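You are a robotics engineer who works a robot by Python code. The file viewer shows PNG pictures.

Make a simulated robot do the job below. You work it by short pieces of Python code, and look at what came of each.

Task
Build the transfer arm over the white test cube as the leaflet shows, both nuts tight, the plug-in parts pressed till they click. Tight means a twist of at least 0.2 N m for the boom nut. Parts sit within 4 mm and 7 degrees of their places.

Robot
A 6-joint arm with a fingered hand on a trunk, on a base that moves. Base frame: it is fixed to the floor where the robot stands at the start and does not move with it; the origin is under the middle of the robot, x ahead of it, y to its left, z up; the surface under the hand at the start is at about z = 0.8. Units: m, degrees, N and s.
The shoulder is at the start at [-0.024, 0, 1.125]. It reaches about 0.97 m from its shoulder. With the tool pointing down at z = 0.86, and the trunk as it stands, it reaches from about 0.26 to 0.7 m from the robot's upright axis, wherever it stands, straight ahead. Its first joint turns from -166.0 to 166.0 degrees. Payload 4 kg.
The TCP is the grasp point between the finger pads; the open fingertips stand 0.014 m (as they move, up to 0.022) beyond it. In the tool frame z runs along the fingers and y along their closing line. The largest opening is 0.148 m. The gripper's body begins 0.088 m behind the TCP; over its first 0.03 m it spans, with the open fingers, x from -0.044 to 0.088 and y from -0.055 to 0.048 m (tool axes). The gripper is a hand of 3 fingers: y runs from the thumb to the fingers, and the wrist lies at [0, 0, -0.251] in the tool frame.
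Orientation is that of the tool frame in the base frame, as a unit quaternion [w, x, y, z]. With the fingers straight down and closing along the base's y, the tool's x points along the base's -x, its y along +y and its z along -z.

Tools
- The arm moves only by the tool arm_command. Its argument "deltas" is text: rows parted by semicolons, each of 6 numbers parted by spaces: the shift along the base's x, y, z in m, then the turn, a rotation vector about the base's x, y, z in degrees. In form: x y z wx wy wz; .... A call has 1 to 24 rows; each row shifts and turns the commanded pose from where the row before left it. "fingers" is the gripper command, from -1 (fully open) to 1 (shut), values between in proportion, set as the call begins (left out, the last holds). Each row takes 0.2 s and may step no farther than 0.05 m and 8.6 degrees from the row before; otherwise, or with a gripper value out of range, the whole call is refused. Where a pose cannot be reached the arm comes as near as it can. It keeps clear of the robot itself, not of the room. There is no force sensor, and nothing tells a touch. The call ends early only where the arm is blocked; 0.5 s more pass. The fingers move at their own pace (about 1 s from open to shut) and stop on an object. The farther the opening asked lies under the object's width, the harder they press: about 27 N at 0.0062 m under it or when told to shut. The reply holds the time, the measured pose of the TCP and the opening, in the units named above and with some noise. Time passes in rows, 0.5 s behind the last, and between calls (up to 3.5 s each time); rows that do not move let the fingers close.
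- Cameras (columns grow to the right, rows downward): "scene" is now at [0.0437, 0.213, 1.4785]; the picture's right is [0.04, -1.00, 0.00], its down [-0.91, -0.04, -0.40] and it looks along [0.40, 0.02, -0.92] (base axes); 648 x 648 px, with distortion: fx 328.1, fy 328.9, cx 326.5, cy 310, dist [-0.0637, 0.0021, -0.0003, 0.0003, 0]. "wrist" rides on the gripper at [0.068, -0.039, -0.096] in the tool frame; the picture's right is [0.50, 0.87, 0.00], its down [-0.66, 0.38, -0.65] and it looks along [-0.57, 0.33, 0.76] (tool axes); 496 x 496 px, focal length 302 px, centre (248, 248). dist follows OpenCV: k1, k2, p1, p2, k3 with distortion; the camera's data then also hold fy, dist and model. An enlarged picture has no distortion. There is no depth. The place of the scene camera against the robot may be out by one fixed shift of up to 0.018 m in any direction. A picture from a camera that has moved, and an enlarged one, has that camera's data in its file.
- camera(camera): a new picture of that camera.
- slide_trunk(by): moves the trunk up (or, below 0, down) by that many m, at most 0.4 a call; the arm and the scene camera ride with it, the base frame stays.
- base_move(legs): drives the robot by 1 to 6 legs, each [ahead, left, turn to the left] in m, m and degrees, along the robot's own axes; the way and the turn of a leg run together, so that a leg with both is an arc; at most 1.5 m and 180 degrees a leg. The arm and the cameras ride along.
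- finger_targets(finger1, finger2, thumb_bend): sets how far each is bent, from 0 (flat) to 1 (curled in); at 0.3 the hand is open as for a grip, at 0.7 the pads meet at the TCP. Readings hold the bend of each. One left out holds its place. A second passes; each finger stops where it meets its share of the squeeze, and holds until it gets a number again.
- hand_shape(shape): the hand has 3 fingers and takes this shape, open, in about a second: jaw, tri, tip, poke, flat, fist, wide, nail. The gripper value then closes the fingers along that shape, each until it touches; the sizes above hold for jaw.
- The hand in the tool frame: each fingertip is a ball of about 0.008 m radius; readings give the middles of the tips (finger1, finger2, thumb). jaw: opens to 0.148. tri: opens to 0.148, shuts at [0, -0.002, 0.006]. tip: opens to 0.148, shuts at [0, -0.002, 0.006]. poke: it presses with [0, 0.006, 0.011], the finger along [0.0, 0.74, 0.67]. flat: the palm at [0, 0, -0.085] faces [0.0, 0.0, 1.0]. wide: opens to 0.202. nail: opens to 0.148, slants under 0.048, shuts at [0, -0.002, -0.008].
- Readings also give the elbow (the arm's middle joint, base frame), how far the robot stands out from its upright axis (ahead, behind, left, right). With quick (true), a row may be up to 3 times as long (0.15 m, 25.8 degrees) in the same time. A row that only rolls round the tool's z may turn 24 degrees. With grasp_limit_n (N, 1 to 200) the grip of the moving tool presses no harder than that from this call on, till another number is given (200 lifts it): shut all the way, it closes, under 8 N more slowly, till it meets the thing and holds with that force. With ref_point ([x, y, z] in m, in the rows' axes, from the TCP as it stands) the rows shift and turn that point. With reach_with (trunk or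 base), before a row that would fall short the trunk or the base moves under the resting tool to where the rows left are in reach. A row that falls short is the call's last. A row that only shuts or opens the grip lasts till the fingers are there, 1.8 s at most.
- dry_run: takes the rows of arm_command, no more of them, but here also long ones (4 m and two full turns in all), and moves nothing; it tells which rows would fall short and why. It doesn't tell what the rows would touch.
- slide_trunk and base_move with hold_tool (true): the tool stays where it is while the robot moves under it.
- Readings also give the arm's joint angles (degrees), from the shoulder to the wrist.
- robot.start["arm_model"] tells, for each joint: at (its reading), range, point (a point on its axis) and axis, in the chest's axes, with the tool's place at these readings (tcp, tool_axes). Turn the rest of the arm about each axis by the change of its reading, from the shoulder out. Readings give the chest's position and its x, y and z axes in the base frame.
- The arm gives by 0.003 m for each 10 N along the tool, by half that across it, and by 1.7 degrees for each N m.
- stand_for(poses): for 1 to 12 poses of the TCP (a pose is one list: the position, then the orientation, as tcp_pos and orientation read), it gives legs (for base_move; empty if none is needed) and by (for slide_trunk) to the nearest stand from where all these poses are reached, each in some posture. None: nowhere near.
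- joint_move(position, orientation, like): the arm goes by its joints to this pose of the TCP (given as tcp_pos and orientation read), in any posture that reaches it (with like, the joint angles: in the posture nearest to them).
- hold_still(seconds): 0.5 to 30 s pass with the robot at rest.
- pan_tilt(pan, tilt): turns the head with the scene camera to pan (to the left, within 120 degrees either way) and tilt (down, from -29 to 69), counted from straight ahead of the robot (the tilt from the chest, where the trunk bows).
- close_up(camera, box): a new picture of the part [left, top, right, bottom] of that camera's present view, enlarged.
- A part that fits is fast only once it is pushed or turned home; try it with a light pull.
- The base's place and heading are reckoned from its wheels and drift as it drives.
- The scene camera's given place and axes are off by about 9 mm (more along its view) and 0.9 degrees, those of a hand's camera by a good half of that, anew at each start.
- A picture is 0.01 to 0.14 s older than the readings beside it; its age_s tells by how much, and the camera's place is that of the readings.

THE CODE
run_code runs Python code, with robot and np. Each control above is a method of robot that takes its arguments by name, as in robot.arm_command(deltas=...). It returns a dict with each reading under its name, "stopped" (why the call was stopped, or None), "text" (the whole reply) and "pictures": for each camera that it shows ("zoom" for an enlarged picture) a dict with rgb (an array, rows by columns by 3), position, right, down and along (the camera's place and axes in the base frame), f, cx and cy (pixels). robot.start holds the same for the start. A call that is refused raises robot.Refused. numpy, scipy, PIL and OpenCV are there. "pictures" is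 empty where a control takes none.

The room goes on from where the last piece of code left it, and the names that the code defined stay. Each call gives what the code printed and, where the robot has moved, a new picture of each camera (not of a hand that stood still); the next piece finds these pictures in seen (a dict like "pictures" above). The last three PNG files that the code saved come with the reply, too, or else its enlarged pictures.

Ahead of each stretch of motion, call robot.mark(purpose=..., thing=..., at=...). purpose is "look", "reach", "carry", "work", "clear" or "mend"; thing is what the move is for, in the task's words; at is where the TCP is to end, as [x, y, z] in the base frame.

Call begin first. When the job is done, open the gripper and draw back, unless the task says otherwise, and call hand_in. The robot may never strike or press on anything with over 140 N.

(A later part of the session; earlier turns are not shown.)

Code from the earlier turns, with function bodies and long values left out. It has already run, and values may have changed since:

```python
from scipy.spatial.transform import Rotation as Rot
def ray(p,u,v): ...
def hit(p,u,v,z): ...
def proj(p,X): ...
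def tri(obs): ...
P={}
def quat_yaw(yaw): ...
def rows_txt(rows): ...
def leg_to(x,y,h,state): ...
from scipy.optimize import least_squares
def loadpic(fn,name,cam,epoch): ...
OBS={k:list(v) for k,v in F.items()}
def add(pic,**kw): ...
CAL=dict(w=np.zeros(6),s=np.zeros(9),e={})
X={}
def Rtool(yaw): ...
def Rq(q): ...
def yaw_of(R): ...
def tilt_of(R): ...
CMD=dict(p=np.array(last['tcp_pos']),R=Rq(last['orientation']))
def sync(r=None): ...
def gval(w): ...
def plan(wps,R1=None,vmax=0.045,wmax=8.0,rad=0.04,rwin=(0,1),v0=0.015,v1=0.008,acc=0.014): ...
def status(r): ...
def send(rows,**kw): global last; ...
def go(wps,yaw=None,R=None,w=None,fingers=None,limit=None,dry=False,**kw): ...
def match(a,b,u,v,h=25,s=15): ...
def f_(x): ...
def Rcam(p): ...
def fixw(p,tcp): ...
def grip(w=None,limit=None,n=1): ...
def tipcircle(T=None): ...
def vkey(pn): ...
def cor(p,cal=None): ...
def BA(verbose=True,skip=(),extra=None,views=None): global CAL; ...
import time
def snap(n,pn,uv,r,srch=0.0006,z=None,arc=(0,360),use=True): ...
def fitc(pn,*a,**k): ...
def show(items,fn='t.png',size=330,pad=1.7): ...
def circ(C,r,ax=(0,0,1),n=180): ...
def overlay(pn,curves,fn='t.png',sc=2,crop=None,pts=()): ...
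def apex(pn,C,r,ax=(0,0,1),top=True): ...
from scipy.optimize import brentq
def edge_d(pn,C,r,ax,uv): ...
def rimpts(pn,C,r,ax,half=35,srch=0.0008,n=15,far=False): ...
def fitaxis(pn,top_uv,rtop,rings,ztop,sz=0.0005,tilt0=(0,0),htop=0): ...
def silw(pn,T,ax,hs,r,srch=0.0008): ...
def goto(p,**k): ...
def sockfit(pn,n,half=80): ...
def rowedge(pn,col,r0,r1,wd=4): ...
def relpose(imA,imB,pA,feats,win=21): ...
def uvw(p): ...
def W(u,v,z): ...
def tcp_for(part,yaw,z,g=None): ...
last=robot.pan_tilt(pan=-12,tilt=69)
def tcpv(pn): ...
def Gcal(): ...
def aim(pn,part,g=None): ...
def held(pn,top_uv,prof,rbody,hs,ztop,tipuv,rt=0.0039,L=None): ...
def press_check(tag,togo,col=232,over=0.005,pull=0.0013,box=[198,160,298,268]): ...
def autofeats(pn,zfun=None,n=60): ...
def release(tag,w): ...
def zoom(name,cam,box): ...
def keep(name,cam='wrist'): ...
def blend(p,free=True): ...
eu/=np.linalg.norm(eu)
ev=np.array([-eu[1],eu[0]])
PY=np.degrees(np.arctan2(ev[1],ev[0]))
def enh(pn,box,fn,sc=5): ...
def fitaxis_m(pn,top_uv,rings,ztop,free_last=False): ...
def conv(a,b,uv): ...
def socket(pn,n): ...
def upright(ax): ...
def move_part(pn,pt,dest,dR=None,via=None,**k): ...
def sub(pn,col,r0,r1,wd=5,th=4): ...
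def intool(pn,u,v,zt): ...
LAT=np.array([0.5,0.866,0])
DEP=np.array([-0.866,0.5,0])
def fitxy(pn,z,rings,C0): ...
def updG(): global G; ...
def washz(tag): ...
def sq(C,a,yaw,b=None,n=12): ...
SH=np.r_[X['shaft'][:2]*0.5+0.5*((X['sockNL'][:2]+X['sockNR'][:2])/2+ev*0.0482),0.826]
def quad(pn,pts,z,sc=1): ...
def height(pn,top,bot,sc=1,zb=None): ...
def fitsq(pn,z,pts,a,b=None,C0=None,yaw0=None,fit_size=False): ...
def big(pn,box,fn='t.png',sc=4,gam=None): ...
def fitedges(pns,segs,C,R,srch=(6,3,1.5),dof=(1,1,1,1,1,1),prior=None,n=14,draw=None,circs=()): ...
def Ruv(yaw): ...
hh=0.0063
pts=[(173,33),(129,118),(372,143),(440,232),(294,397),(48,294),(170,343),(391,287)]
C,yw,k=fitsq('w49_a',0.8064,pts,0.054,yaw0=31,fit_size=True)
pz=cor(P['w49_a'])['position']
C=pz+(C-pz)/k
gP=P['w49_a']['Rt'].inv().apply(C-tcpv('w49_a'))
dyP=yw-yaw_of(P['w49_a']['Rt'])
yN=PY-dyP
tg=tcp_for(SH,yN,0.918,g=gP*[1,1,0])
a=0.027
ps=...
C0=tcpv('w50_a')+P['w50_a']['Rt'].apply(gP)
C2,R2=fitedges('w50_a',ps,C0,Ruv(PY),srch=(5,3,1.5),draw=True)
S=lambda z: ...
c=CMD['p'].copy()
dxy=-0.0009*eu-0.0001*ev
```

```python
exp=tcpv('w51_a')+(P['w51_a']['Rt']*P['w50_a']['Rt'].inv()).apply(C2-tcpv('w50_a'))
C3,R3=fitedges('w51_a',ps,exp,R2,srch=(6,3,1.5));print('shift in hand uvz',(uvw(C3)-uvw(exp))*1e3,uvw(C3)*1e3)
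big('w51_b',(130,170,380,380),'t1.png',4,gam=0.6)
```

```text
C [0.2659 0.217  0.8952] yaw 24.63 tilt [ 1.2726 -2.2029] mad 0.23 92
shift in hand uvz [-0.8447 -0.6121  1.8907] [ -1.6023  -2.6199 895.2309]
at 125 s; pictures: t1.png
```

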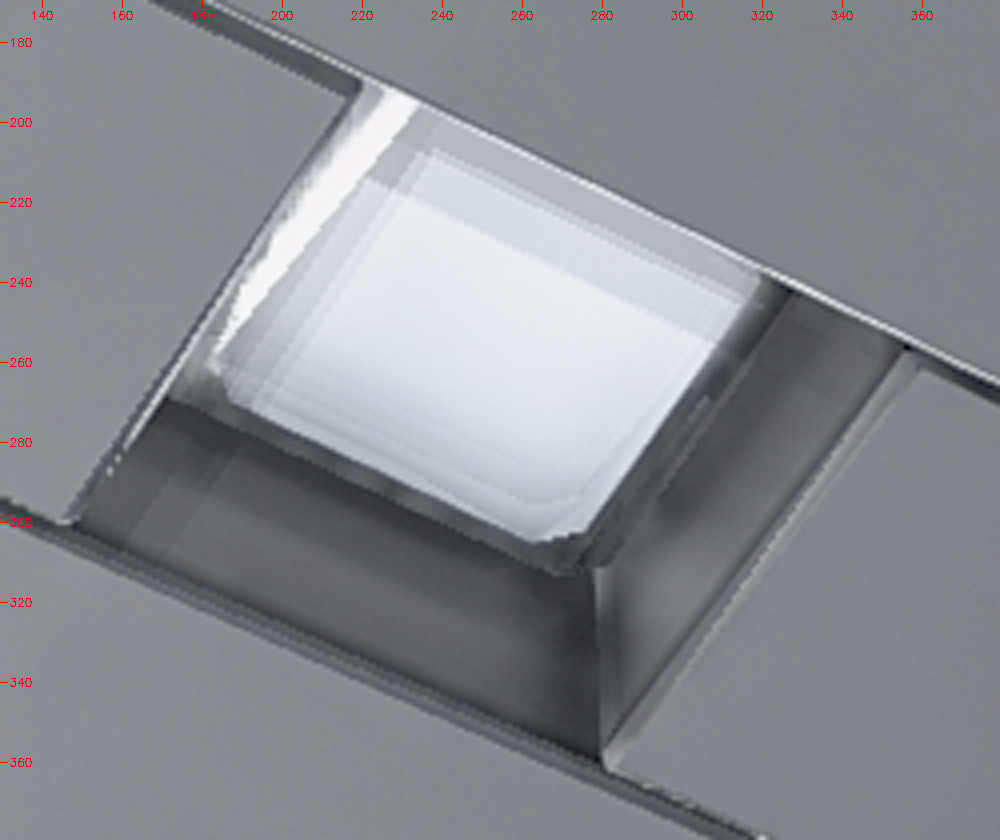

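```python
keep('w51')
ft=[(403,72,0.807),(415,62,0.805),(229,98,0.849),(301,141,0.849),(381,105,0.856),(217,6,0.867),(302,329,0.817),(346,302,0.817),(379,274,0.817),(111,346,0.895),(172,362,0.895),(199,305,0.87),(345,354,0.802),(125,290,0.85),(320,80,0.83),(165,388,0.8)]
rot,sh,m=relpose(P['w50']['rgb'],P['w51']['rgb'],cor(P['w50']),ft);print(rot,sh,m,'commanded',(P['w51']['cmd']-P['w50']['cmd'])*1e3)
CAL['v']['w51']=tcpv('w50_a')+sh/1e3-P['w51']['tcp']
exp=tcpv('w51_a')+(P['w51_a']['Rt']*P['w50_a']['Rt'].inv()).apply(C2-tcpv('w50_a'))
C3,R3=fitedges('w51_a',ps,exp,R2,srch=(6,3,1.5),draw=True);print('shift in hand uvz',(uvw(C3)-uvw(exp))*1e3,uvw(C3)*1e3)
p=cor(P['w51_b']);print('shaft top corners',[np.round(uvw(hit(p,*q,0.8887))*1e3,2) for q in[(180,263),(270,309),(322,238)]])
p=cor(P['w50_b']);print('before',np.round(uvw(hit(p,262,228,0.8887))*1e3,2));p=cor(P['w41_a']);print('w41',[np.round(uvw(hit(p,*q,0.8887))*1e3,2) for q in[(215,404),(286,435),(245,482),(173,452)]])
overlay('w51_b',[C3+R3.apply(sq([0,0,0],0.0126,90)),C3+R3.apply(sq([0,0,-0.008],0.0126,90))],'t1.png',sc=4,crop=(120,150,370,380));
```

```text
[-0.0824  0.0075 -0.5201] [ -0.846    0.0719 -11.0438] 0.07847707182929753 commanded [ -0.45   0.78 -10.5 ]
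C [0.2671 0.2167 0.8948] yaw 24.63 tilt [ 1.2726 -2.2029] mad 0.23 92
shift in hand uvz [-0.8447 -0.6121  1.8907] [ -0.8904  -1.6477 894.8044]
shaft top corners [array([  4.01,  -4.65, 888.7 ]), array([  4.36,   4.33, 888.7 ]), array([ -4.14,   4.44, 888.7 ])]
before [  4.2    3.94 888.7 ]
w41 [array([ -4.16,  -4.09, 888.7 ]), array([ -4.24,   4.19, 888.7 ]), array([  3.87,   4.11, 888.7 ]), array([  3.92,  -4.51, 888.7 ])]
at 125 s; pictures: t0.png, t1.png
```

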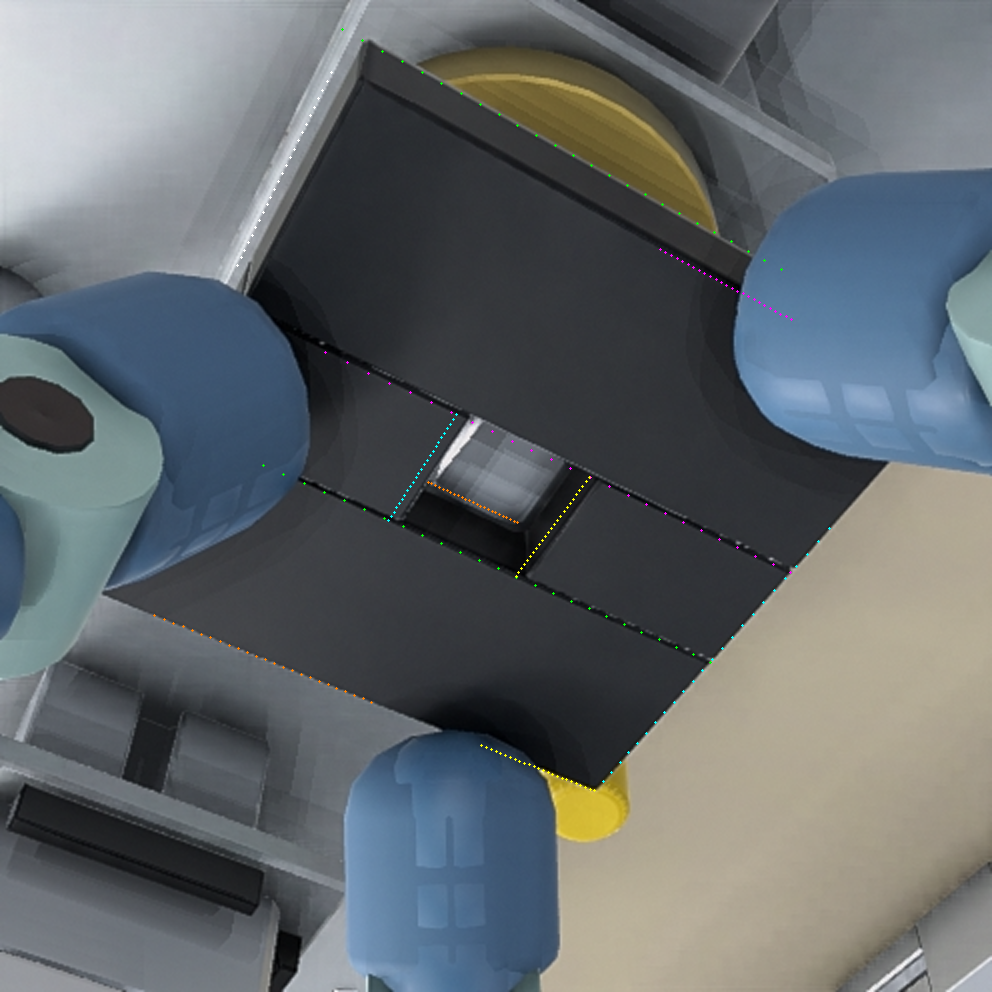

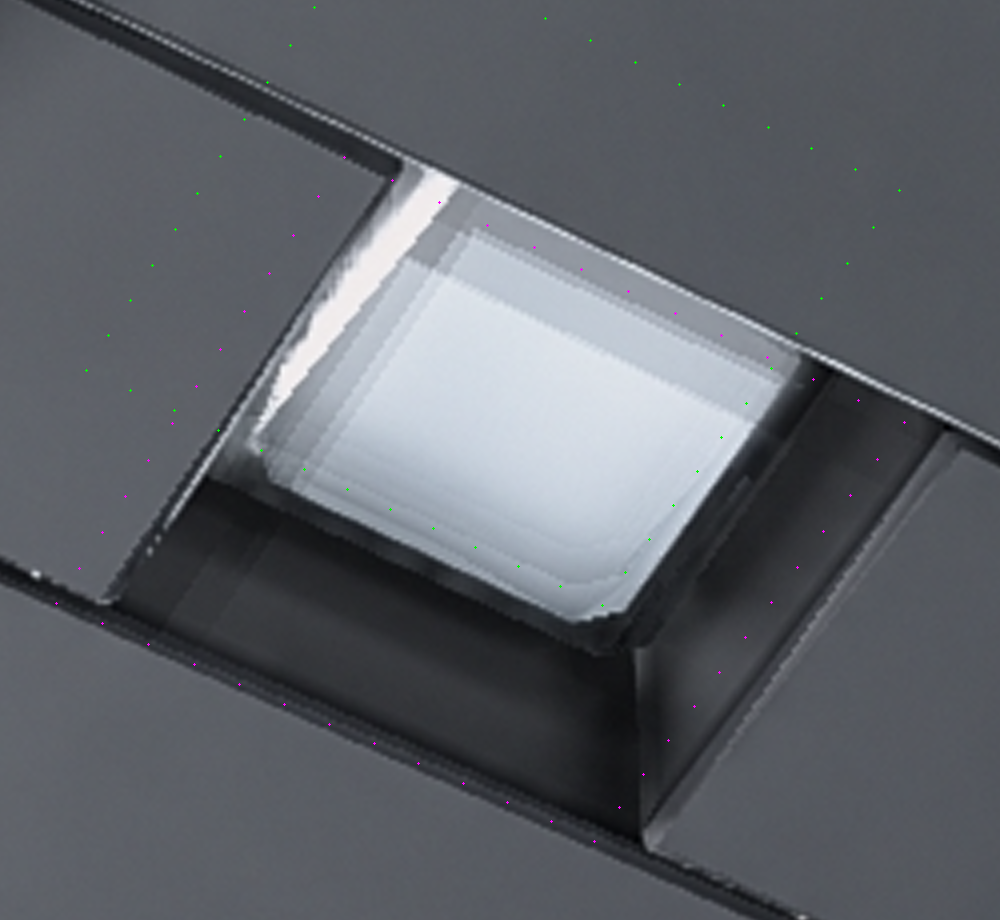

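```python
c=CMD['p'].copy();dxy=0.0001*eu+0.0007*ev
r=go([c+np.r_[dxy,-0.003],c+np.r_[dxy,-0.0265]],vmax=0.007,v0=0.003,v1=0.002,acc=0.002,rad=0.001)
zoom('w52_a','wrist',[150,120,340,310]);keep('w52')
```

```text
tcp [0.2685 0.2156 0.8801] err mm [-1.  -0.8 -0.9] yaw -66.17 tilt [-0.41 -0.  ] roterr [-0.    0.41 -0.16] w 0.0486 stopped None
at 126 s; pictures: scene, wrist, 339_zoom.png
```

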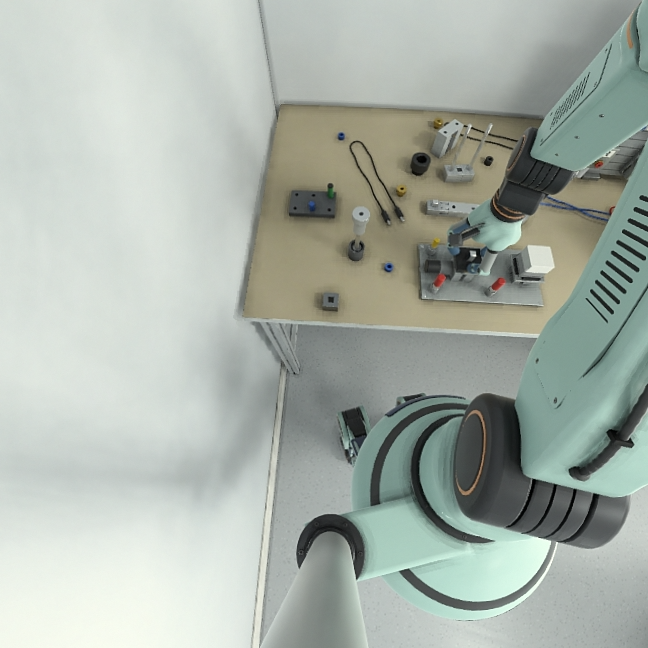

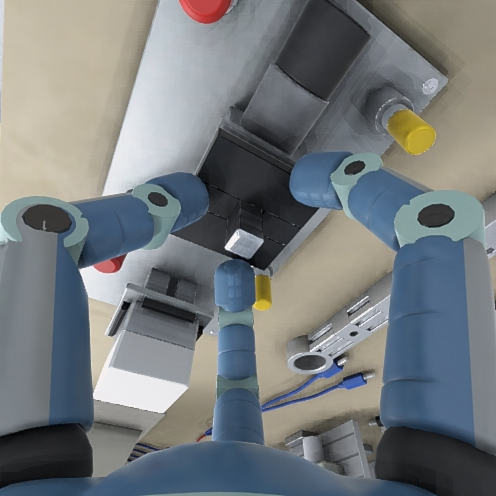

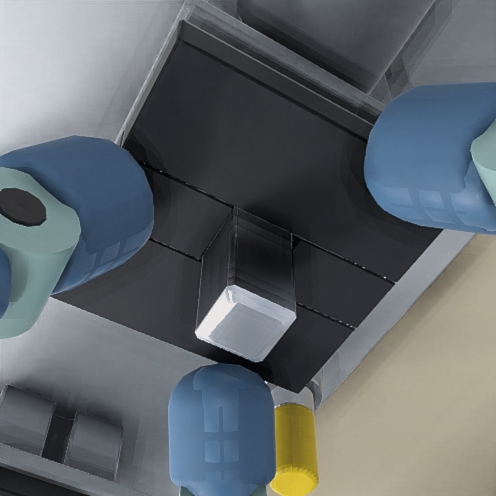

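```python
r=go([CMD['p']+[0,0,-0.002]],vmax=0.002)
c=CMD['p'].copy()
robot.mark(purpose="clear", thing="black plate", at=[c[0],c[1],0.96])
grip(0.072,limit=200);FREE=True
keep('w53');zoom('w53_a','wrist',[150,120,340,310])
Cq,Rq_=fitedges('w53_a',[ps[i] for i in(0,2,3,4)]+[((-a,-a,0),(-a,0,0)),((-hh,hh,0),(-hh,a,0)),((-hh,-0.018,0),(-hh,-hh,0))],np.r_[SH[:2],0.8655],Ruv(PY),dof=(1,1,1,0,0,1),srch=(4,2,1.5),draw=True);print(uvw(Cq)*1e3)
print(X['rodA'],X['rodB'],X['sqhole'])
yR=np.degrees(np.arctan2(*(X['rodA']-X['rodB'])[[1,0]]))+90;print(yR)
tg=tcp_for(X['rodB'],yR,0.992)
wp=[[c[0],c[1],0.98],[0.42,0.28,1.005],tg]
go(wp,yaw=yR,dry=True);go([tg-[0,0,0.045]],yaw=yR,dry=True)
```

```text
tcp [0.2683 0.216  0.8783] err mm [-1.2 -0.4 -0.7] yaw -66.17 tilt [-0.32 -0.07] roterr [-0.07  0.32 -0.16] w 0.0486 stopped None
tcp [0.2679 0.2152 0.8779] err mm [-1.6 -1.2 -1.1] yaw -66.33 tilt [-0.19  0.13] roterr [ 0.12  0.19 -0.32] w 0.072 stopped None
tips [[0.0373, 0.0222, 0.0064], [-0.039, 0.022, 0.006], [0.0003, -0.0441, 0.0058]] bend [0.5, 0.5, 0.51]
C [0.2702 0.2168 0.864 ] yaw 23.71 tilt [0. 0.] mad 0.13 76
[  0.3122   1.2819 863.9586]
[0.5553 0.2939 0.9579] [0.5288 0.335  0.9587] [0.5423 0.3146 0.8245]
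32.745143800523955
17 every row is in reach
17 every row is in reach
at 128 s; pictures: scene, wrist, t0.png
```

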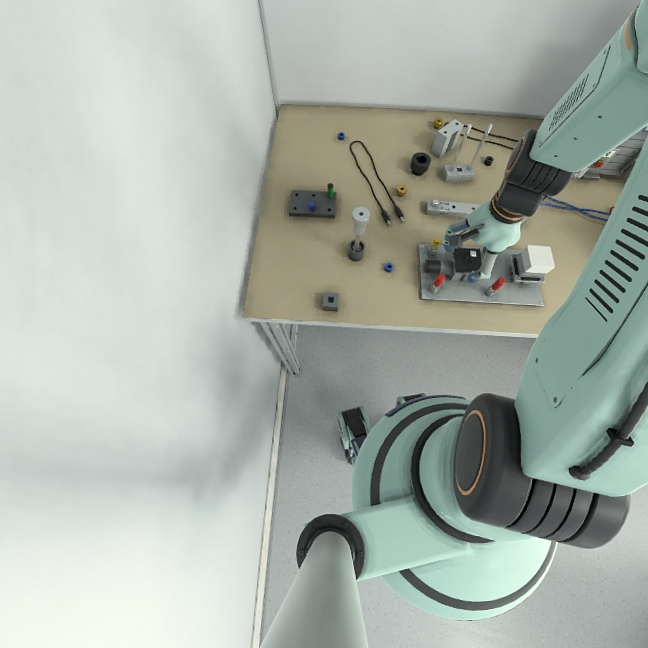

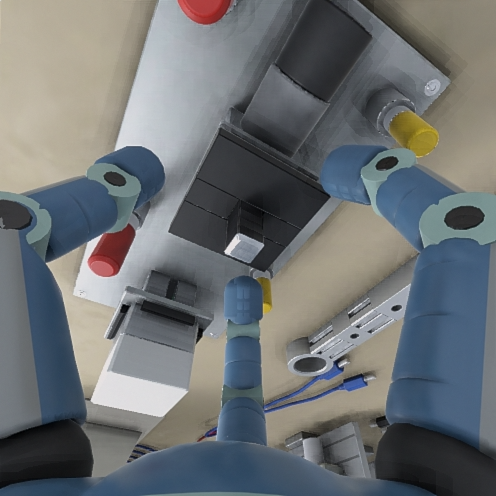

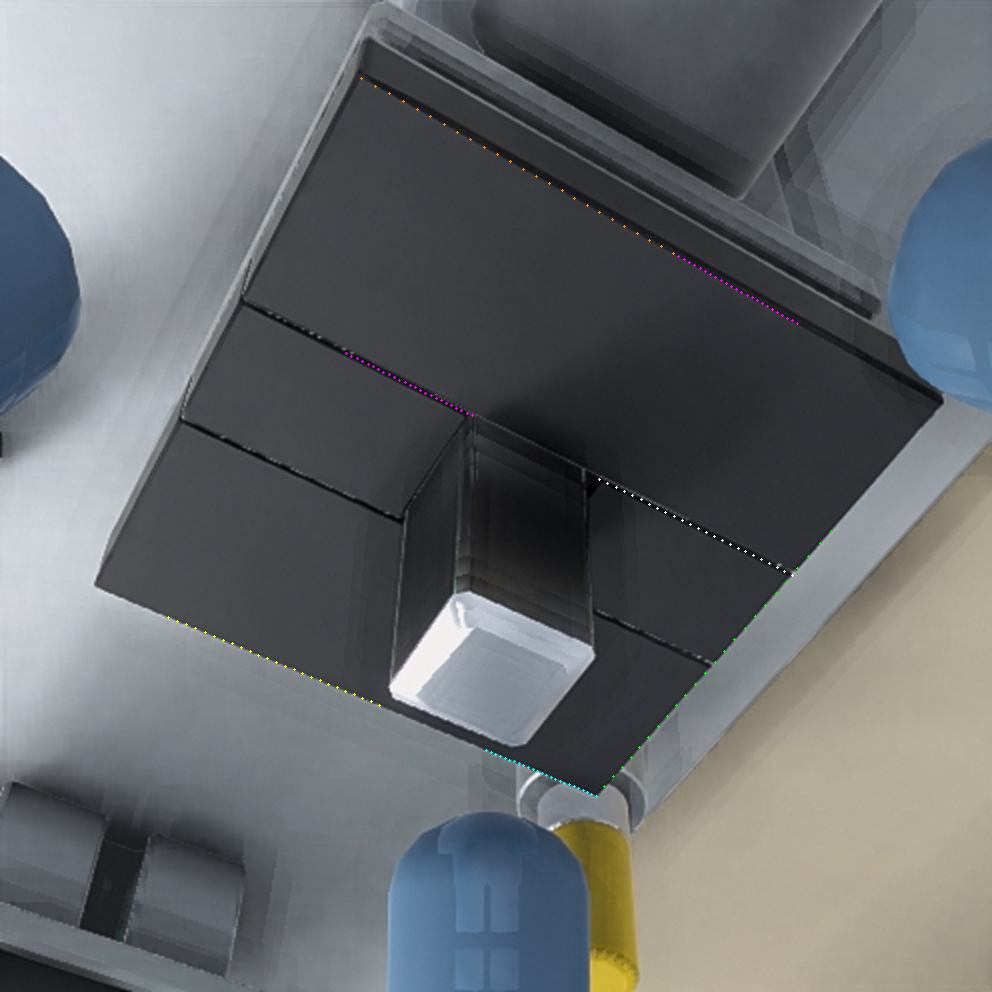

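```python
robot.mark(purpose="reach", thing="guide rod block", at=[tg[0],tg[1],0.95])
r=go(wp,yaw=yR,rad=[0.05,0.06],rwin=(0.15,0.95))
last=robot.finger_targets(finger1=0.635,finger2=0.635,thumb_bend=0.385);status(last);print(last['fingertips'],last['bend'])
keep('w54');zoom('w54_a','wrist',[100,170,290,290]);zoom('w54_b','wrist',[130,70,290,200]);
```

```text
tcp [0.5274 0.3319 0.9904] err mm [-1.2 -2.  -1.6] yaw 32.88 tilt [-0.25  0.05] roterr [0.05 0.25 0.14] w 0.0719 stopped None
tcp [0.5272 0.3316 0.9908] err mm [-1.4 -2.3 -1.2] yaw 32.77 tilt [-0.03  0.11] roterr [0.11 0.03 0.03] w 0.0656 stopped None
[[0.0187, 0.0117, 0.0062], [-0.0193, 0.0112, 0.0061], [0.0001, -0.067, 0.0062]] [0.63, 0.62, 0.41]
at 133 s; pictures: scene, wrist, 352_zoom.png, 353_zoom.png
```

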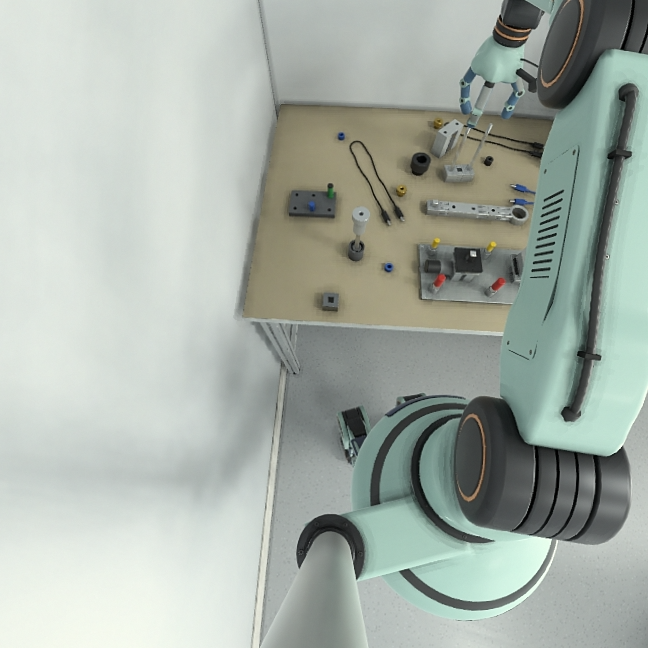

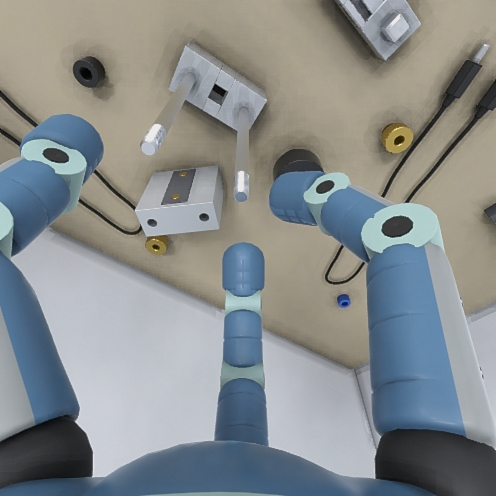

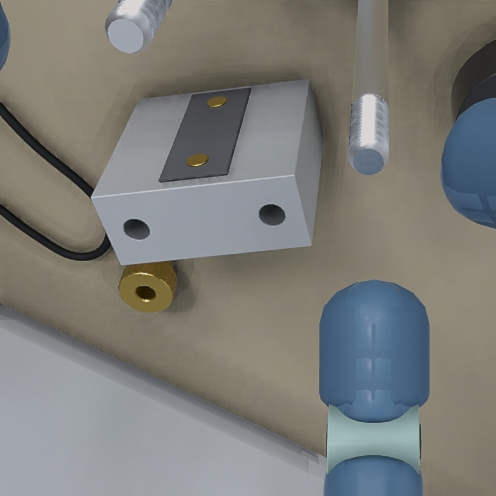

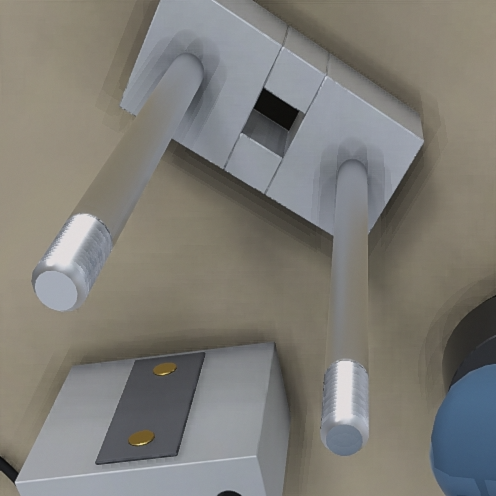

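```python
zoom('w54_c','wrist',[160,30,280,150]);zoom('w54_d','wrist',[48,32,130,114]);zoom('w54_e','wrist',[356,97,438,179]);
```

```text
at 133 s; pictures: 355_zoom.png, 356_zoom.png, 357_zoom.png
```

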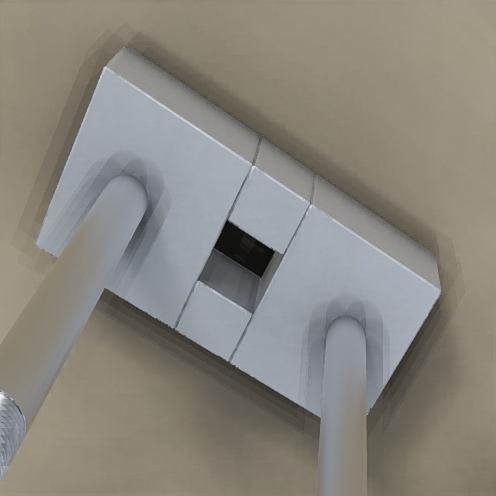

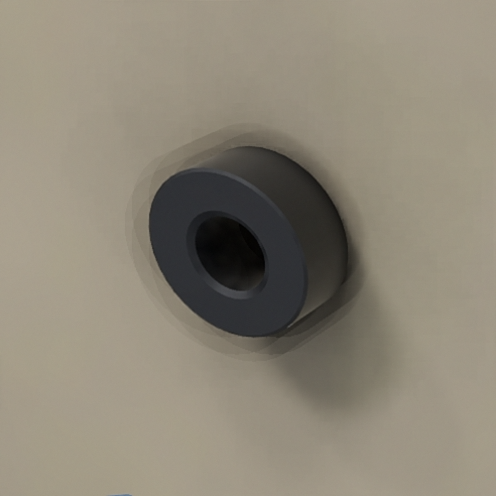

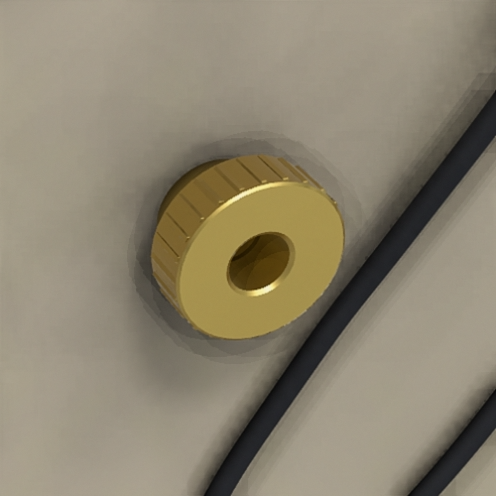

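```python
zoom('w54_f','wrist',[305,260,387,342]);zoom('w54_g','wrist',[125,160,235,270]);zoom('w54_h','wrist',[125,115,265,215]);
```

```text
at 133 s; pictures: 358_zoom.png, 359_zoom.png, 360_zoom.png
```

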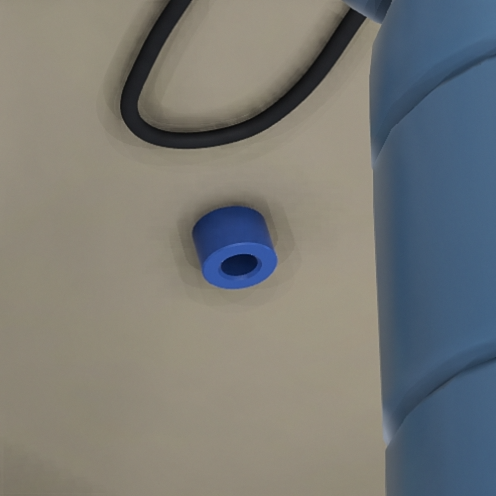

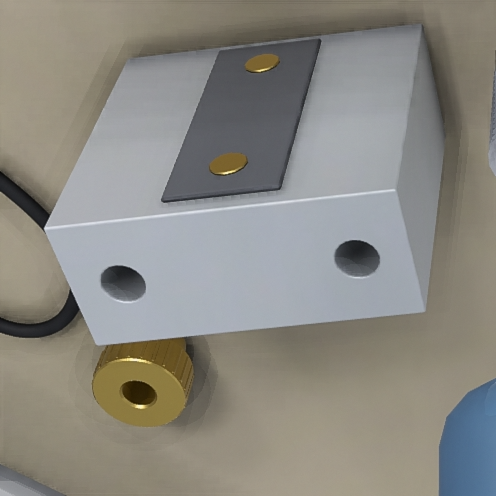

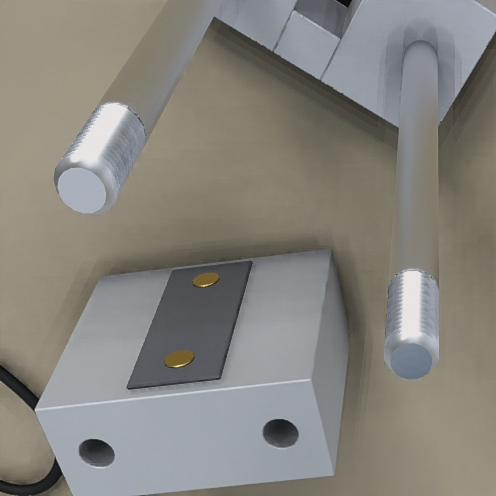

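```python
add('w54_h',rodA=(82,190),rodB=(411,361));add('w54_g',cylA=(123,283.5),cylB=(357,258.5),nutFar=(139,393));add('w54_f',blue2=(239,266));add('w54_e',nut1=(261.5,263.5));add('w54_d',blk1=(227.5,254));add('w54_c',sqhole=(240,266.5))
add('w48_b',blue1=(262,270));add('w48_c',screwNL=(228,230));add('s6_b',blue1=(337,189));OBS['blue1']=[o for o in OBS['blue1'] if o[0] not in('s2','s6_b')]
add('w45_c',blk1=(66,324),nut1=(470,336),bush=(346,396),boomH3=(190,200),boomH1=(348,252),ring=(63,159),blue2=(464,441),boomPeg=(418,295))
OBS['ring']=[o for o in OBS['ring'] if o[0]!='s1_c'];OBS['blue2']=[o for o in OBS['blue2'] if not o[0].startswith('s')]
OBS['blk2']=[('w33_b',246,300),('s0_l',201,151),('s1_l1',67,176)]
t=time.time();BA(verbose=['rodA','rodB','sqhole','cylA','cylB','nutFar','blue2','blk1','blk2','nut1','blue1','bush','shaft','boomH1','boomH2'],views=['w54','w48','w45']);print(time.time()-t)
updG()
print('spacing',np.linalg.norm(X['rodA']-X['rodB']),np.linalg.norm(X['cylA']-X['cylB']),np.linalg.norm(X['boomH1']-X['boomH2']))
Cb,yb,k=fitsq('w54_c',X['sqhole'][2],[(106,67),(441,291),(37,243),(176,328),(230,362),(372,410),(252,165),(311,204)],0.072,0.035,yaw0=32.6,fit_size=True)
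p=cor(P['w54_c']);Q=[hit(p,*q,X['sqhole'][2]) for q in[(106,67),(441,291),(37,243)]];print(np.linalg.norm(Q[0]-Q[1]),np.linalg.norm(Q[0]-Q[2]),height('w54_c',(252,165),(261,135)))
print('rod radius',silw('w54_h',X['rodB'],[0,0,1],[0.004,0.01,0.03,0.05],0.004,0.0006).mean(1),'thread len',brentq(lambda h:apex('w54_h',X['rodB']-[0,0,h],0.004)[1]-269,0,0.05))
```

```text
cost 92.2 494 wrist deg,mm [-0.5379 -0.0226 -0.0734] [ 2.3019  0.8546 -1.9051] tool-frame mm [ 1.6703  1.695  -1.9989]
epochs {0: array([4.5142, 3.58  , 0.6166])}
w45 shift [ 0.1 -0.  -0.3] sd [0.5 0.5 0.4] raw-cam [ 0.7 -0.6 -0.2] cmd [-0.2  0.5  0.5]
w48 shift [-0.4  0.1 -0.9] sd [0.5 0.5 0.6] raw-cam [-0.4  0.1 -1. ] cmd [ 0.2 -0.2  0.7]
w54 shift [-0.1  0.3 -0.9] sd [0.4 0.5 0.4] raw-cam [-0.6 -0.6 -0.6] cmd [0.5 0.7 0.4]
rodA [0.5548 0.2936 0.9581] [0.6 0.5 3.9] [('s1_a', [-0.2, 0.1]), ('w0_b', [-0.6, -0.1]), ('w1_b', [0.2, -0.3]), ('w54_h', [0.0, 0.1])]
rodB [0.5298 0.3348 0.958 ] [0.5 0.5 3.9] [('s1_a', [-0.4, -0.4]), ('s2_c', [0.1, 0.0]), ('w0_b', [-0.2, -0.5]), ('w1_b', [-0.0, -0.2]), ('w54_h', [0.0, 0.1])]
cylA [0.6413 0.3702 0.8689] [0.6 0.5 3.9] [('s1_a', [-0.1, 0.4]), ('s2_c', [-0.0, -0.2]), ('w0_b', [0.0, 0.2]), ('w1_b', [-0.0, 0.3]), ('w2b_d', [-0.3, 0.0]), ('w54_g', [-0.1, 0.0]), ('w5_d', [0.1, -0.5])]
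cylB [0.5962 0.3865 0.8688] [0.5 0.5 3.9] [('s1_a', [0.0, 0.2]), ('s2_c', [-0.2, -0.2]), ('w0_b', [-0.2, 0.2]), ('w1_b', [0.2, 0.0]), ('w2b_d', [0.0, 0.2]), ('w54_g', [0.0, -0.0]), ('w5_d', [-0.1, -0.3])]
nutFar [0.6935 0.4237 0.8209] [0.6 0.5 3.9] [('s1_a', [0.1, 0.2]), ('w0_b', [-0.1, 0.5]), ('w1_b', [-0.3, -0.5]), ('w2b_d', [0.0, 0.2]), ('w4_c', [0.2, -0.2]), ('w54_g', [0.1, -0.0])]
blk1 [0.6312 0.2542 0.8138] [0.6 0.5 3.9] [('s1_a', [0.3, 0.7]), ('w0_b', [0.4, -0.1]), ('w17', [0.1, 4.4]), ('w1_b', [0.1, 0.4]), ('w45_c', [-0.6, -0.1]), ('w54_d', [-0.0, -0.0])]
bush [0.5108 0.411  0.8402] [0.5 0.5 3.9] [('s1_a', [-0.1, -0.1]), ('s2_c', [-0.5, 0.6]), ('w0_d', [0.0, -0.1]), ('w1_g', [0.1, 0.3]), ('w2b_d', [0.2, 0.1]), ('w45_c', [-0.7, -0.3]), ('w4_c', [-0.2, 0.1])]
boomH1 [0.4269 0.2882 0.8186] [0.4 0.5 3.9] [('s0_a', [0.3, -0.0]), ('s1_c', [0.4, 0.1]), ('s2_c', [0.3, 0.1]), ('w0_f', [0.0, -0.1]), ('w17', [10.6, -0.1]), ('w2b_c', [0.0, -0.2]), ('w45_c', [-0.3, 0.1]), ('w4_b', [0.1, 0.2]), ('w5_d', [0.1, 0.2])]
boomH2 [0.4452 0.2439 0.8187] [0.4 0.5 3.9] [('s0_a', [0.4, 0.2]), ('s1_c', [0.2, 0.2]), ('s2_c', [0.4, 0.0]), ('w0_f', [0.0, 0.1]), ('w17', [0.5, 0.1]), ('w2b_c', [-0.1, -0.2]), ('w41', [-0.4, -0.6]), ('w4_b', [0.2, 0.2]), ('w5_d', [0.2, 0.1])]
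sqhole [0.5421 0.3141 0.8247] [0.5 0.5 3.9] [('s1_a', [0.3, 0.5]), ('s2_c', [0.4, 0.1]), ('w0_b', [0.0, -0.0]), ('w1_b', [-0.2, 0.0]), ('w54_c', [0.1, 0.2]), ('w5_d', [-0.2, 0.1])]
shaft [0.2689 0.2165 0.8886] [0.6 0.5 4. ] [('s0_a', [0.1, -0.0]), ('s1_d', [-0.1, 0.4]), ('s2_b', [0.4, 0.4]), ('w41_a', [0.1, 0.0])]
blue1 [0.2057 0.3621 0.8105] [0.7 0.5 4. ] [('s0_b', [-0.4, -0.1]), ('s1_f', [-0.1, -0.1]), ('w48_b', [-0.0, -0.0])]
nut1 [0.4172 0.4221 0.8202] [0.4 0.5 3.9] [('s2_c', [-0.5, -0.0]), ('w0_d', [0.3, 0.2]), ('w17', [0.9, 6.0]), ('w1_g', [0.0, -0.0]), ('w45_c', [-0.8, 0.1]), ('w54_e', [-0.1, -0.3])]
blue2 [0.5255 0.645  0.8105] [0.6 0.5 3.9] [('w15_c', [-0.0, -0.1]), ('w1_g', [-0.2, 0.7]), ('w26_c', [0.1, 0.1]), ('w45_c', [0.4, 0.8]), ('w54_f', [0.0, -0.4])]
blk2 [ 0.7825 -0.3645  0.8155] [1.5 1.7 4. ] [('s0_l', [0.5, -2.0]), ('s1_l1', [-0.7, -0.2]), ('w33_b', [-0.2, -0.2])]
9.055694341659546
G lat,dep 0.18740890332536908 1.5249489328518173
spacing 0.048191759991885304 0.04793353824294938 0.04792364145661757
centre [0.542  0.3143] uv [ 21.7504 289.2031] yaw 31.85 size x0.9867 res [ 0.2   0.07  0.31 -0.68 -0.36  0.44 -0.52 -0.53]
0.07131448348709564 0.033191303256182324 0.8258726879875771
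rod radius [3.9775 3.9475 3.9925 4.0675] thread len 0.020150070762918908
at 133 s; pictures: none, as the robot has not moved
```

```python
G=LAT*0.0002+DEP*0.0007
for n in['boomH1','nut1','blk1']:OBS[n]=[o for o in OBS[n] if o[0]!='w17']
yR=np.degrees(np.arctan2(*(X['rodA']-X['rodB'])[[1,0]]))+90
d=aim('w54_h',X['rodB']);print(d*1e3,yR);c=CMD['p'].copy();dy=yR-yaw_of(P['w54_h']['Rt'])
r=go([c+[d[0],d[1],-0.012],c+[d[0],d[1],d[2]-0.009]],yaw=yaw_of(CMD['R'])+dy,vmax=0.015,v1=0.005,rad=0.006,rwin=(0,0.5))
keep('w55');zoom('w55_a','wrist',[60,130,300,290]);print(last['fingertips'])
print([intool('w55',*proj(cor(P['w55']),X[n])[0],-0.009)*1e3 for n in('rodA','rodB')])
```

```text
[  1.6965   0.6407 -32.6657] 31.30542521064511
tcp [0.5301 0.334  0.9491] err mm [-0.2 -0.5 -1.2] yaw 31.58 tilt [-0.06  0.22] roterr [0.22 0.06 0.28] w 0.065 stopped None
[[0.0187, 0.0117, 0.0062], [-0.0179, 0.0113, 0.0061], [0.0001, -0.067, 0.0062]]
[array([  0.8899, -47.8193,  -9.    ]), array([ 0.9905, -0.129 , -9.    ])]
at 134 s; pictures: scene, wrist, 363_zoom.png
```

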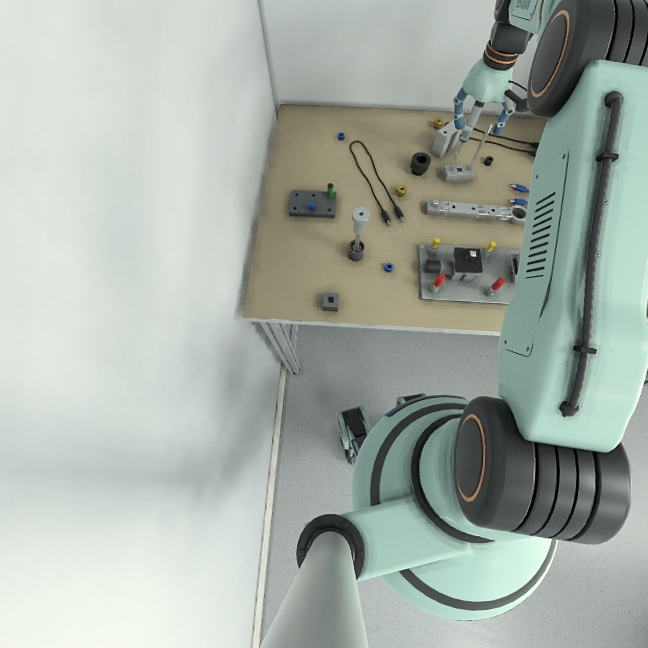

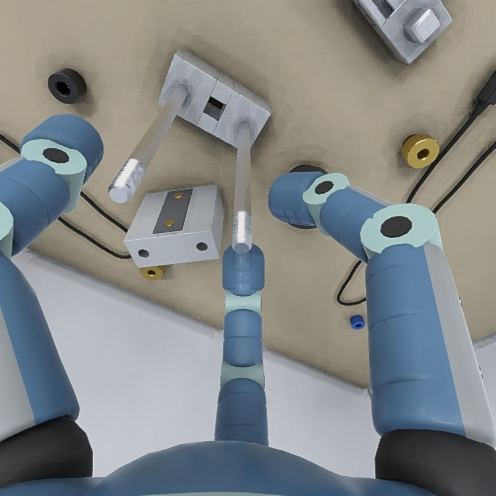

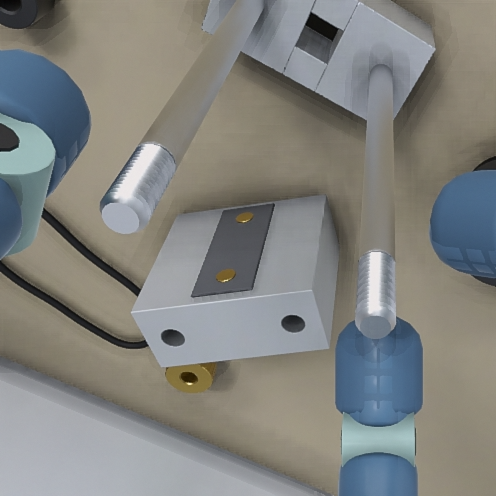

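```python
print([intool('w55_a',*q,-0.0088)*1e3 for q in[(120,218),(376,324)]])
last=robot.finger_targets(finger1=0.72,finger2=0.72,thumb_bend=0.455);status(last);print(last['fingertips'],last['bend'])
keep('w56');zoom('w56_a','wrist',[60,130,300,290]);print(last['text'])
```

```text
[array([  0.0419, -48.4917,  -8.8   ]), array([ 1.016 , -0.4982, -8.8   ])]
tcp [0.5293 0.3325 0.9496] err mm [-1.  -2.  -0.7] yaw 31.43 tilt [-0.14  0.08] roterr [0.08 0.14 0.14] w 0.0451 stopped None
[[0.0078, 0.0045, 0.0059], [-0.0084, 0.0052, 0.0056], [0.0008, -0.0553, 0.0069]] [0.69, 0.69, 0.45]
clock: 135.6
tcp_pos: [0.5293, 0.3325, 0.9496]
orientation: [-0.001, -0.271, 0.963, 0.001]
width: 0.0451
shape: fingers
bend: [0.69, 0.69, 0.45]
fingertips: [[0.0078, 0.0045, 0.0059], [-0.0084, 0.0052, 0.0056], [0.0008, -0.0553, 0.0069]]
joint angles: [22.6, 50.9, 0.0, 53.7, 3.2, 68.5, -105.4]
elbow: [0.2065, 0.2369, 1.291]
trunk travel left (down, up): [-0.275, 0.042]
robot x, y, heading: [-0.0921, 0.1457, 39.5]
stands out: [0.651, 0.278, 0.343, 0.334]
chest position: [-0.1341, 0.1113, 1.1291]
chest axes: [[0.7628, 0.633, -0.1321], [-0.6386, 0.7696, 0.0001], [0.1017, 0.0843, 0.9912]]
head pan, tilt: [-12.0, 68.7]
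at 136 s; pictures: scene, wrist, 367_zoom.png
```

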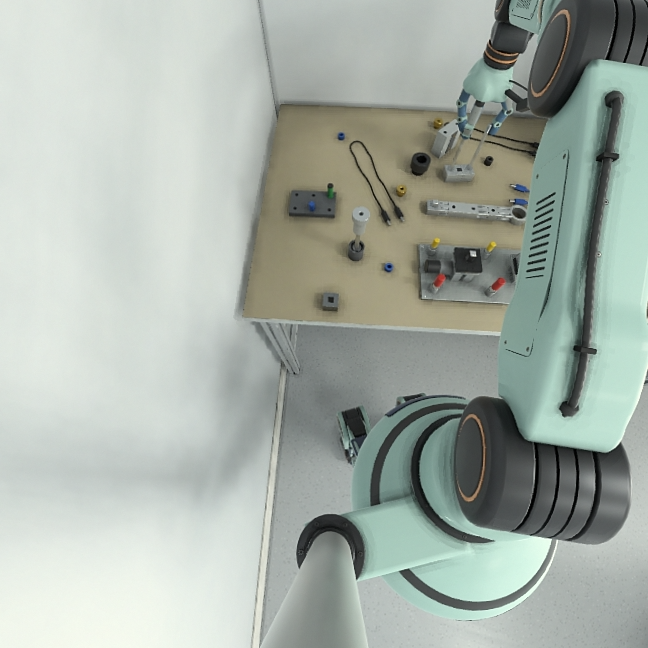

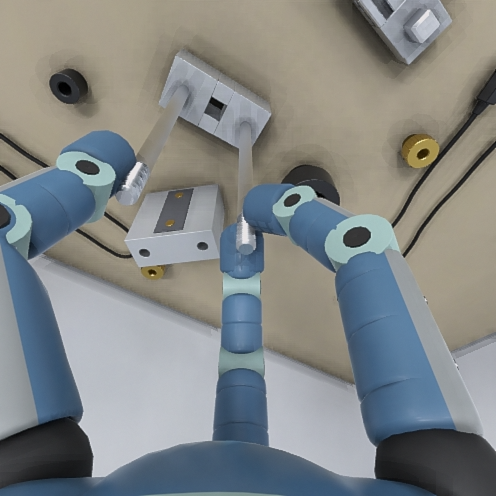

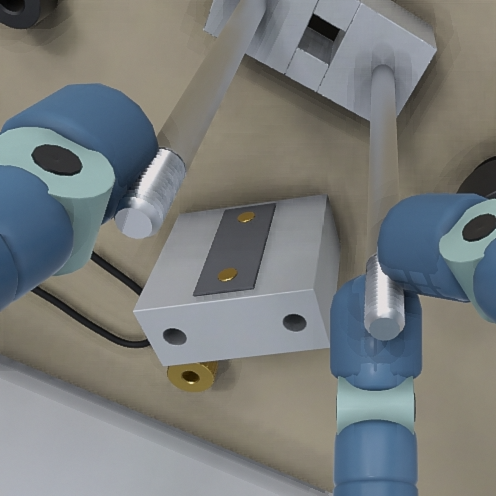

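```python
robot.mark(purpose="carry", thing="guide rod block", at=[0.259,0.239,1.016])
r=go([CMD['p']+[0,0,0.03]],vmax=0.01,v0=0.004,acc=0.004,v1=0.005)
keep('w57');zoom('w57_a','wrist',[60,30,300,290]);print(last['fingertips'],last['bend'])
```

```text
tcp [0.5298 0.3335 0.9797] err mm [-0.5 -1.  -0.6] yaw 31.58 tilt [-0.2  0.3] roterr [0.3  0.2  0.28] w 0.0449 stopped None
[[0.0078, 0.0049, 0.0069], [-0.0086, 0.006, 0.007], [-0.0001, -0.0543, 0.0061]] [0.69, 0.68, 0.46]
at 137 s; pictures: scene, wrist, 371_zoom.png
```

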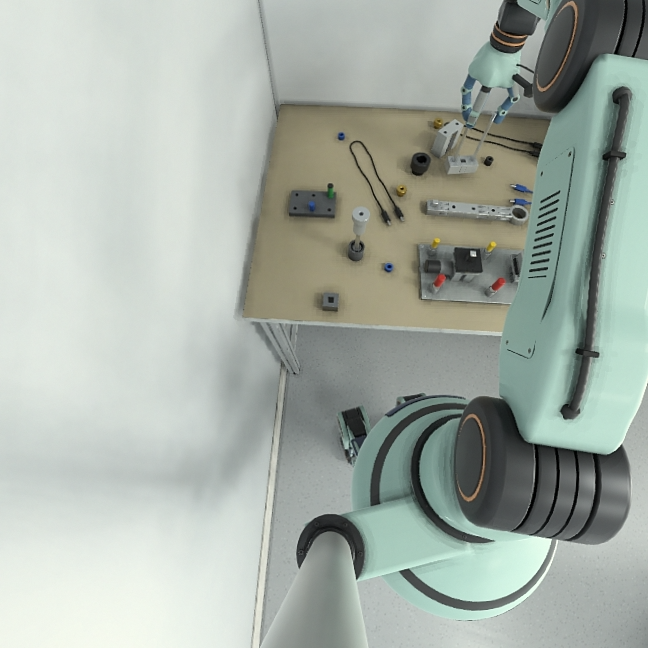

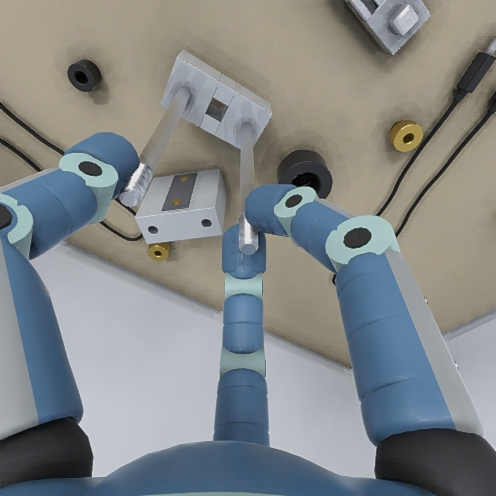

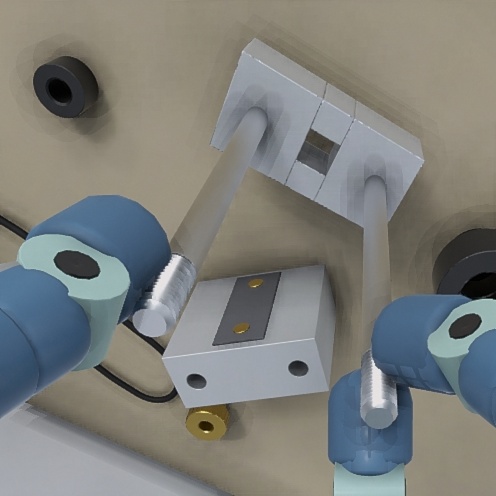

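```python
RC=(X['rodA']+X['rodB'])/2;RC[2]=X['sqhole'][2];Rr=Ruv(yR);RL=0.958-RC[2];print(RC,RL)
p=cor(P['w54_c'])
for q in[(106,67),(441,291),(37,243),(176,328),(230,362),(372,410),(252,165),(311,204),(228,220),(284,253),(252,314),(197,281)]: print(np.round(Rr.inv().apply(hit(p,*q,RC[2])-RC)*1e3,1),end=' ')
bl,bw=0.0357,0.0166
def rodsil(pn,C,R,x,z0,z1,r=0.004):
    o=R.inv().apply(cor(P[pn])['position']-C);d=np.array([x-o[0],-o[1],0]);d/=np.linalg.norm(d);e=np.array([-d[1],d[0],0])
    return [(np.array([x,0,z0])+s*r*e,np.array([x,0,z1])+s*r*e) for s in(1,-1)]
def ringsegs(x,y,z,r,a0=0,a1=360,n=8):
    t=np.radians(np.linspace(a0,a1,n+1));q=np.c_[x+r*np.cos(t),y+r*np.sin(t),np.full(n+1,z)];return [(q[i],q[i+1]) for i in range(n)]
def fitpts(obs,C,R,dof=(1,1,1,1,1,1)):
    """obs: (picture, point in the part frame, pixel)"""
    mask=np.array(dof,bool)
    def pose(y): z=np.zeros(6);z[mask]=y;return C+z[:3],Rot.from_rotvec(z[3:])*R
    def f(y):
        c,r=pose(y);return np.concatenate([proj(cor(P[pn]),c+r.apply(m))[0]-uv for pn,m,uv in obs])
    s=least_squares(f,np.zeros(mask.sum()),x_scale=np.array([1e-3]*3+[1e-2]*3)[mask]);c,r=pose(s.x)
    print('C',c,'uv',uvw(c)[:2]*1e3,'yaw %.2f'%np.degrees(np.arctan2(*r.apply([0,1,0])[[1,0]])),'tilt',np.degrees(r.apply([0,0,1])[:2]),'res px',np.round(s.fun,1));return c,r
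zoom('w57_c','wrist',[160,35,280,155]);zoom('w57_d','wrist',[110,130,270,270]);
```

```text
[0.5423 0.3142 0.8247] 0.13333868791922032
[ 35.6 -16.8   0. ] [-35.8 -17.1   0. ] [35.3 16.4  0. ] [ 5.7 16.4  0. ] [-6.6 16.6  0. ] [-36.4   9.8   0. ] [  6.3 -16.9   0. ] [ -6.3 -17.    0. ] [ 5.8 -6.4  0. ] [-6.  -6.9  0. ] [-6.   6.1  0. ] [6.1 6.4 0. ]
at 137 s; pictures: 373_zoom.png, 374_zoom.png
```

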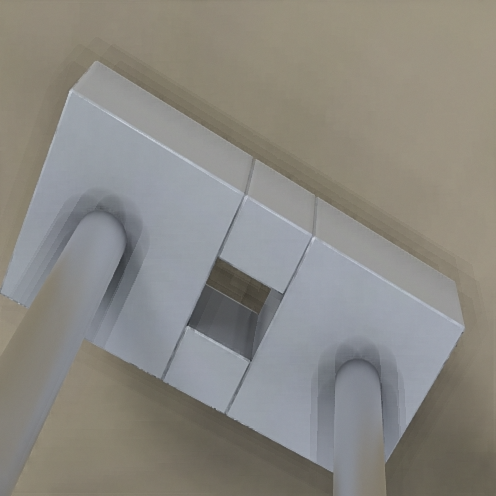

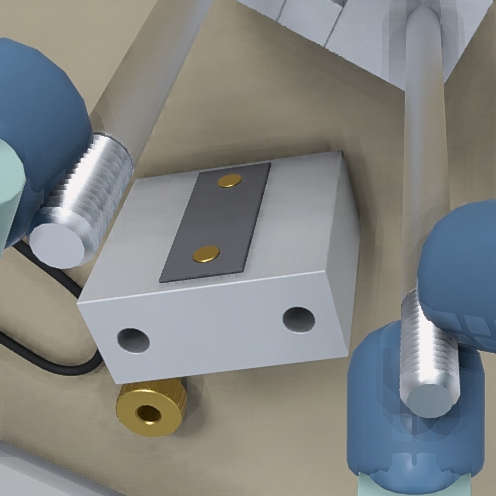

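```python
MB=dict(c1=(0.0358,-0.01675,0),c2=(-0.0358,-0.01675,0),s1=(0.0063,-0.01675,0),s2=(-0.0063,-0.01675,0),f1=(0.0063,0.01675,0),f2=(-0.0063,0.01675,0),A=(0.024,0,RL),B=(-0.024,0,RL))
Cb,Rb=fitpts([('w57_c',MB['c1'],(72,90)),('w57_c',MB['c2'],(464,327)),('w57_c',MB['s1'],(245,195)),('w57_c',MB['s2'],(315,236)),('w57_c',MB['f1'],(163,379)),('w57_c',MB['f2'],(225,414)),('w57_d',MB['A'],(57,246)),('w57_d',MB['B'],(432,400))],RC+[0,0,0.03],Rr)
print('ref');fitpts([('w54_c',MB['c1'],(106,67)),('w54_c',MB['c2'],(441,291)),('w54_c',MB['s1'],(252,165)),('w54_c',MB['s2'],(311,204)),('w54_c',MB['f1'],(176,328)),('w54_c',MB['f2'],(230,362)),('w54_h',MB['A'],(82,190)),('w54_h',MB['B'],(411,361))],RC,Rr)
def target_pose(pn,C,R,Cd,Rd):
    """command pose that brings the held part from (C,R), seen in pn, to (Cd,Rd)"""
    dR=Rd*R.inv();t=tcpv(pn);return P[pn]['cmd']+(np.array(Cd)-dR.apply(C-t))-t,dR*P[pn]['cmdR']
_z2,_k2=zoom,keep
def zoom(name,cam,box): p=_z2(name,cam,box);p['cmdR']=CMD['R'];return p
def keep(name,cam='wrist'): p=_k2(name,cam);p['cmdR']=CMD['R'];return p
P['w57_c']['cmdR']=CMD['R']
SH=np.array([0.2689,0.2166,0.826])
tg,Rt_=target_pose('w57_c',Cb,Rb,np.r_[SH[:2],0.8887+0.026+0.010],Ruv(PY));print(tg,yaw_of(Rt_),tilt_of(Rt_))
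c=CMD['p'].copy();wp=[[c[0],c[1],1.05],[0.36,0.275,1.08],tg+[0,0,0.02],tg]
go(wp,R=Rt_,dry=True)
r=go(wp,R=Rt_,vmax=0.025,v0=0.005,acc=0.004,v1=0.003,rad=[0.05,0.06,0.015],rwin=(0.2,0.85))
keep('w58');zoom('w58_c','wrist',[160,35,280,155]);zoom('w58_d','wrist',[110,130,270,270]);print(last['fingertips'])
```

```text
C [0.5415 0.3155 0.8545] uv [ 20.5226 289.2639] yaw 32.02 tilt [-0.2104  0.3816] res px [-1.4 -0.4  1.9  0.9 -0.2 -0.4 -0.8  0.4 -1.1  0.1  1.8 -0.2  0.9 -0.3 -0.9  0. ]
ref
C [0.542  0.3142 0.8247] uv [ 21.8757 289.2183] yaw 31.63 tilt [ 0.1149 -0.0866] res px [-0.8 -0.1  0.8  0.3  0.5  0.1  0.6  0.5 -1.5 -0.1  0.5 -0.4  0.2  0.4 -0.3 -0.6]
[0.2608 0.2361 1.0507] 23.27813596662684 [-0.1551  0.4072]
11 every row is in reach
tcp [0.2596 0.2355 1.0492] err mm [-1.2 -0.6 -1.5] yaw 23.32 tilt [-0.23  0.54] roterr [0.13 0.07 0.04] w 0.044 stopped None
[[0.0078, 0.0049, 0.0069], [-0.0086, 0.006, 0.007], [0.0003, -0.0529, 0.0059]]
at 141 s; pictures: scene, wrist, 378_zoom.png, 379_zoom.png
```

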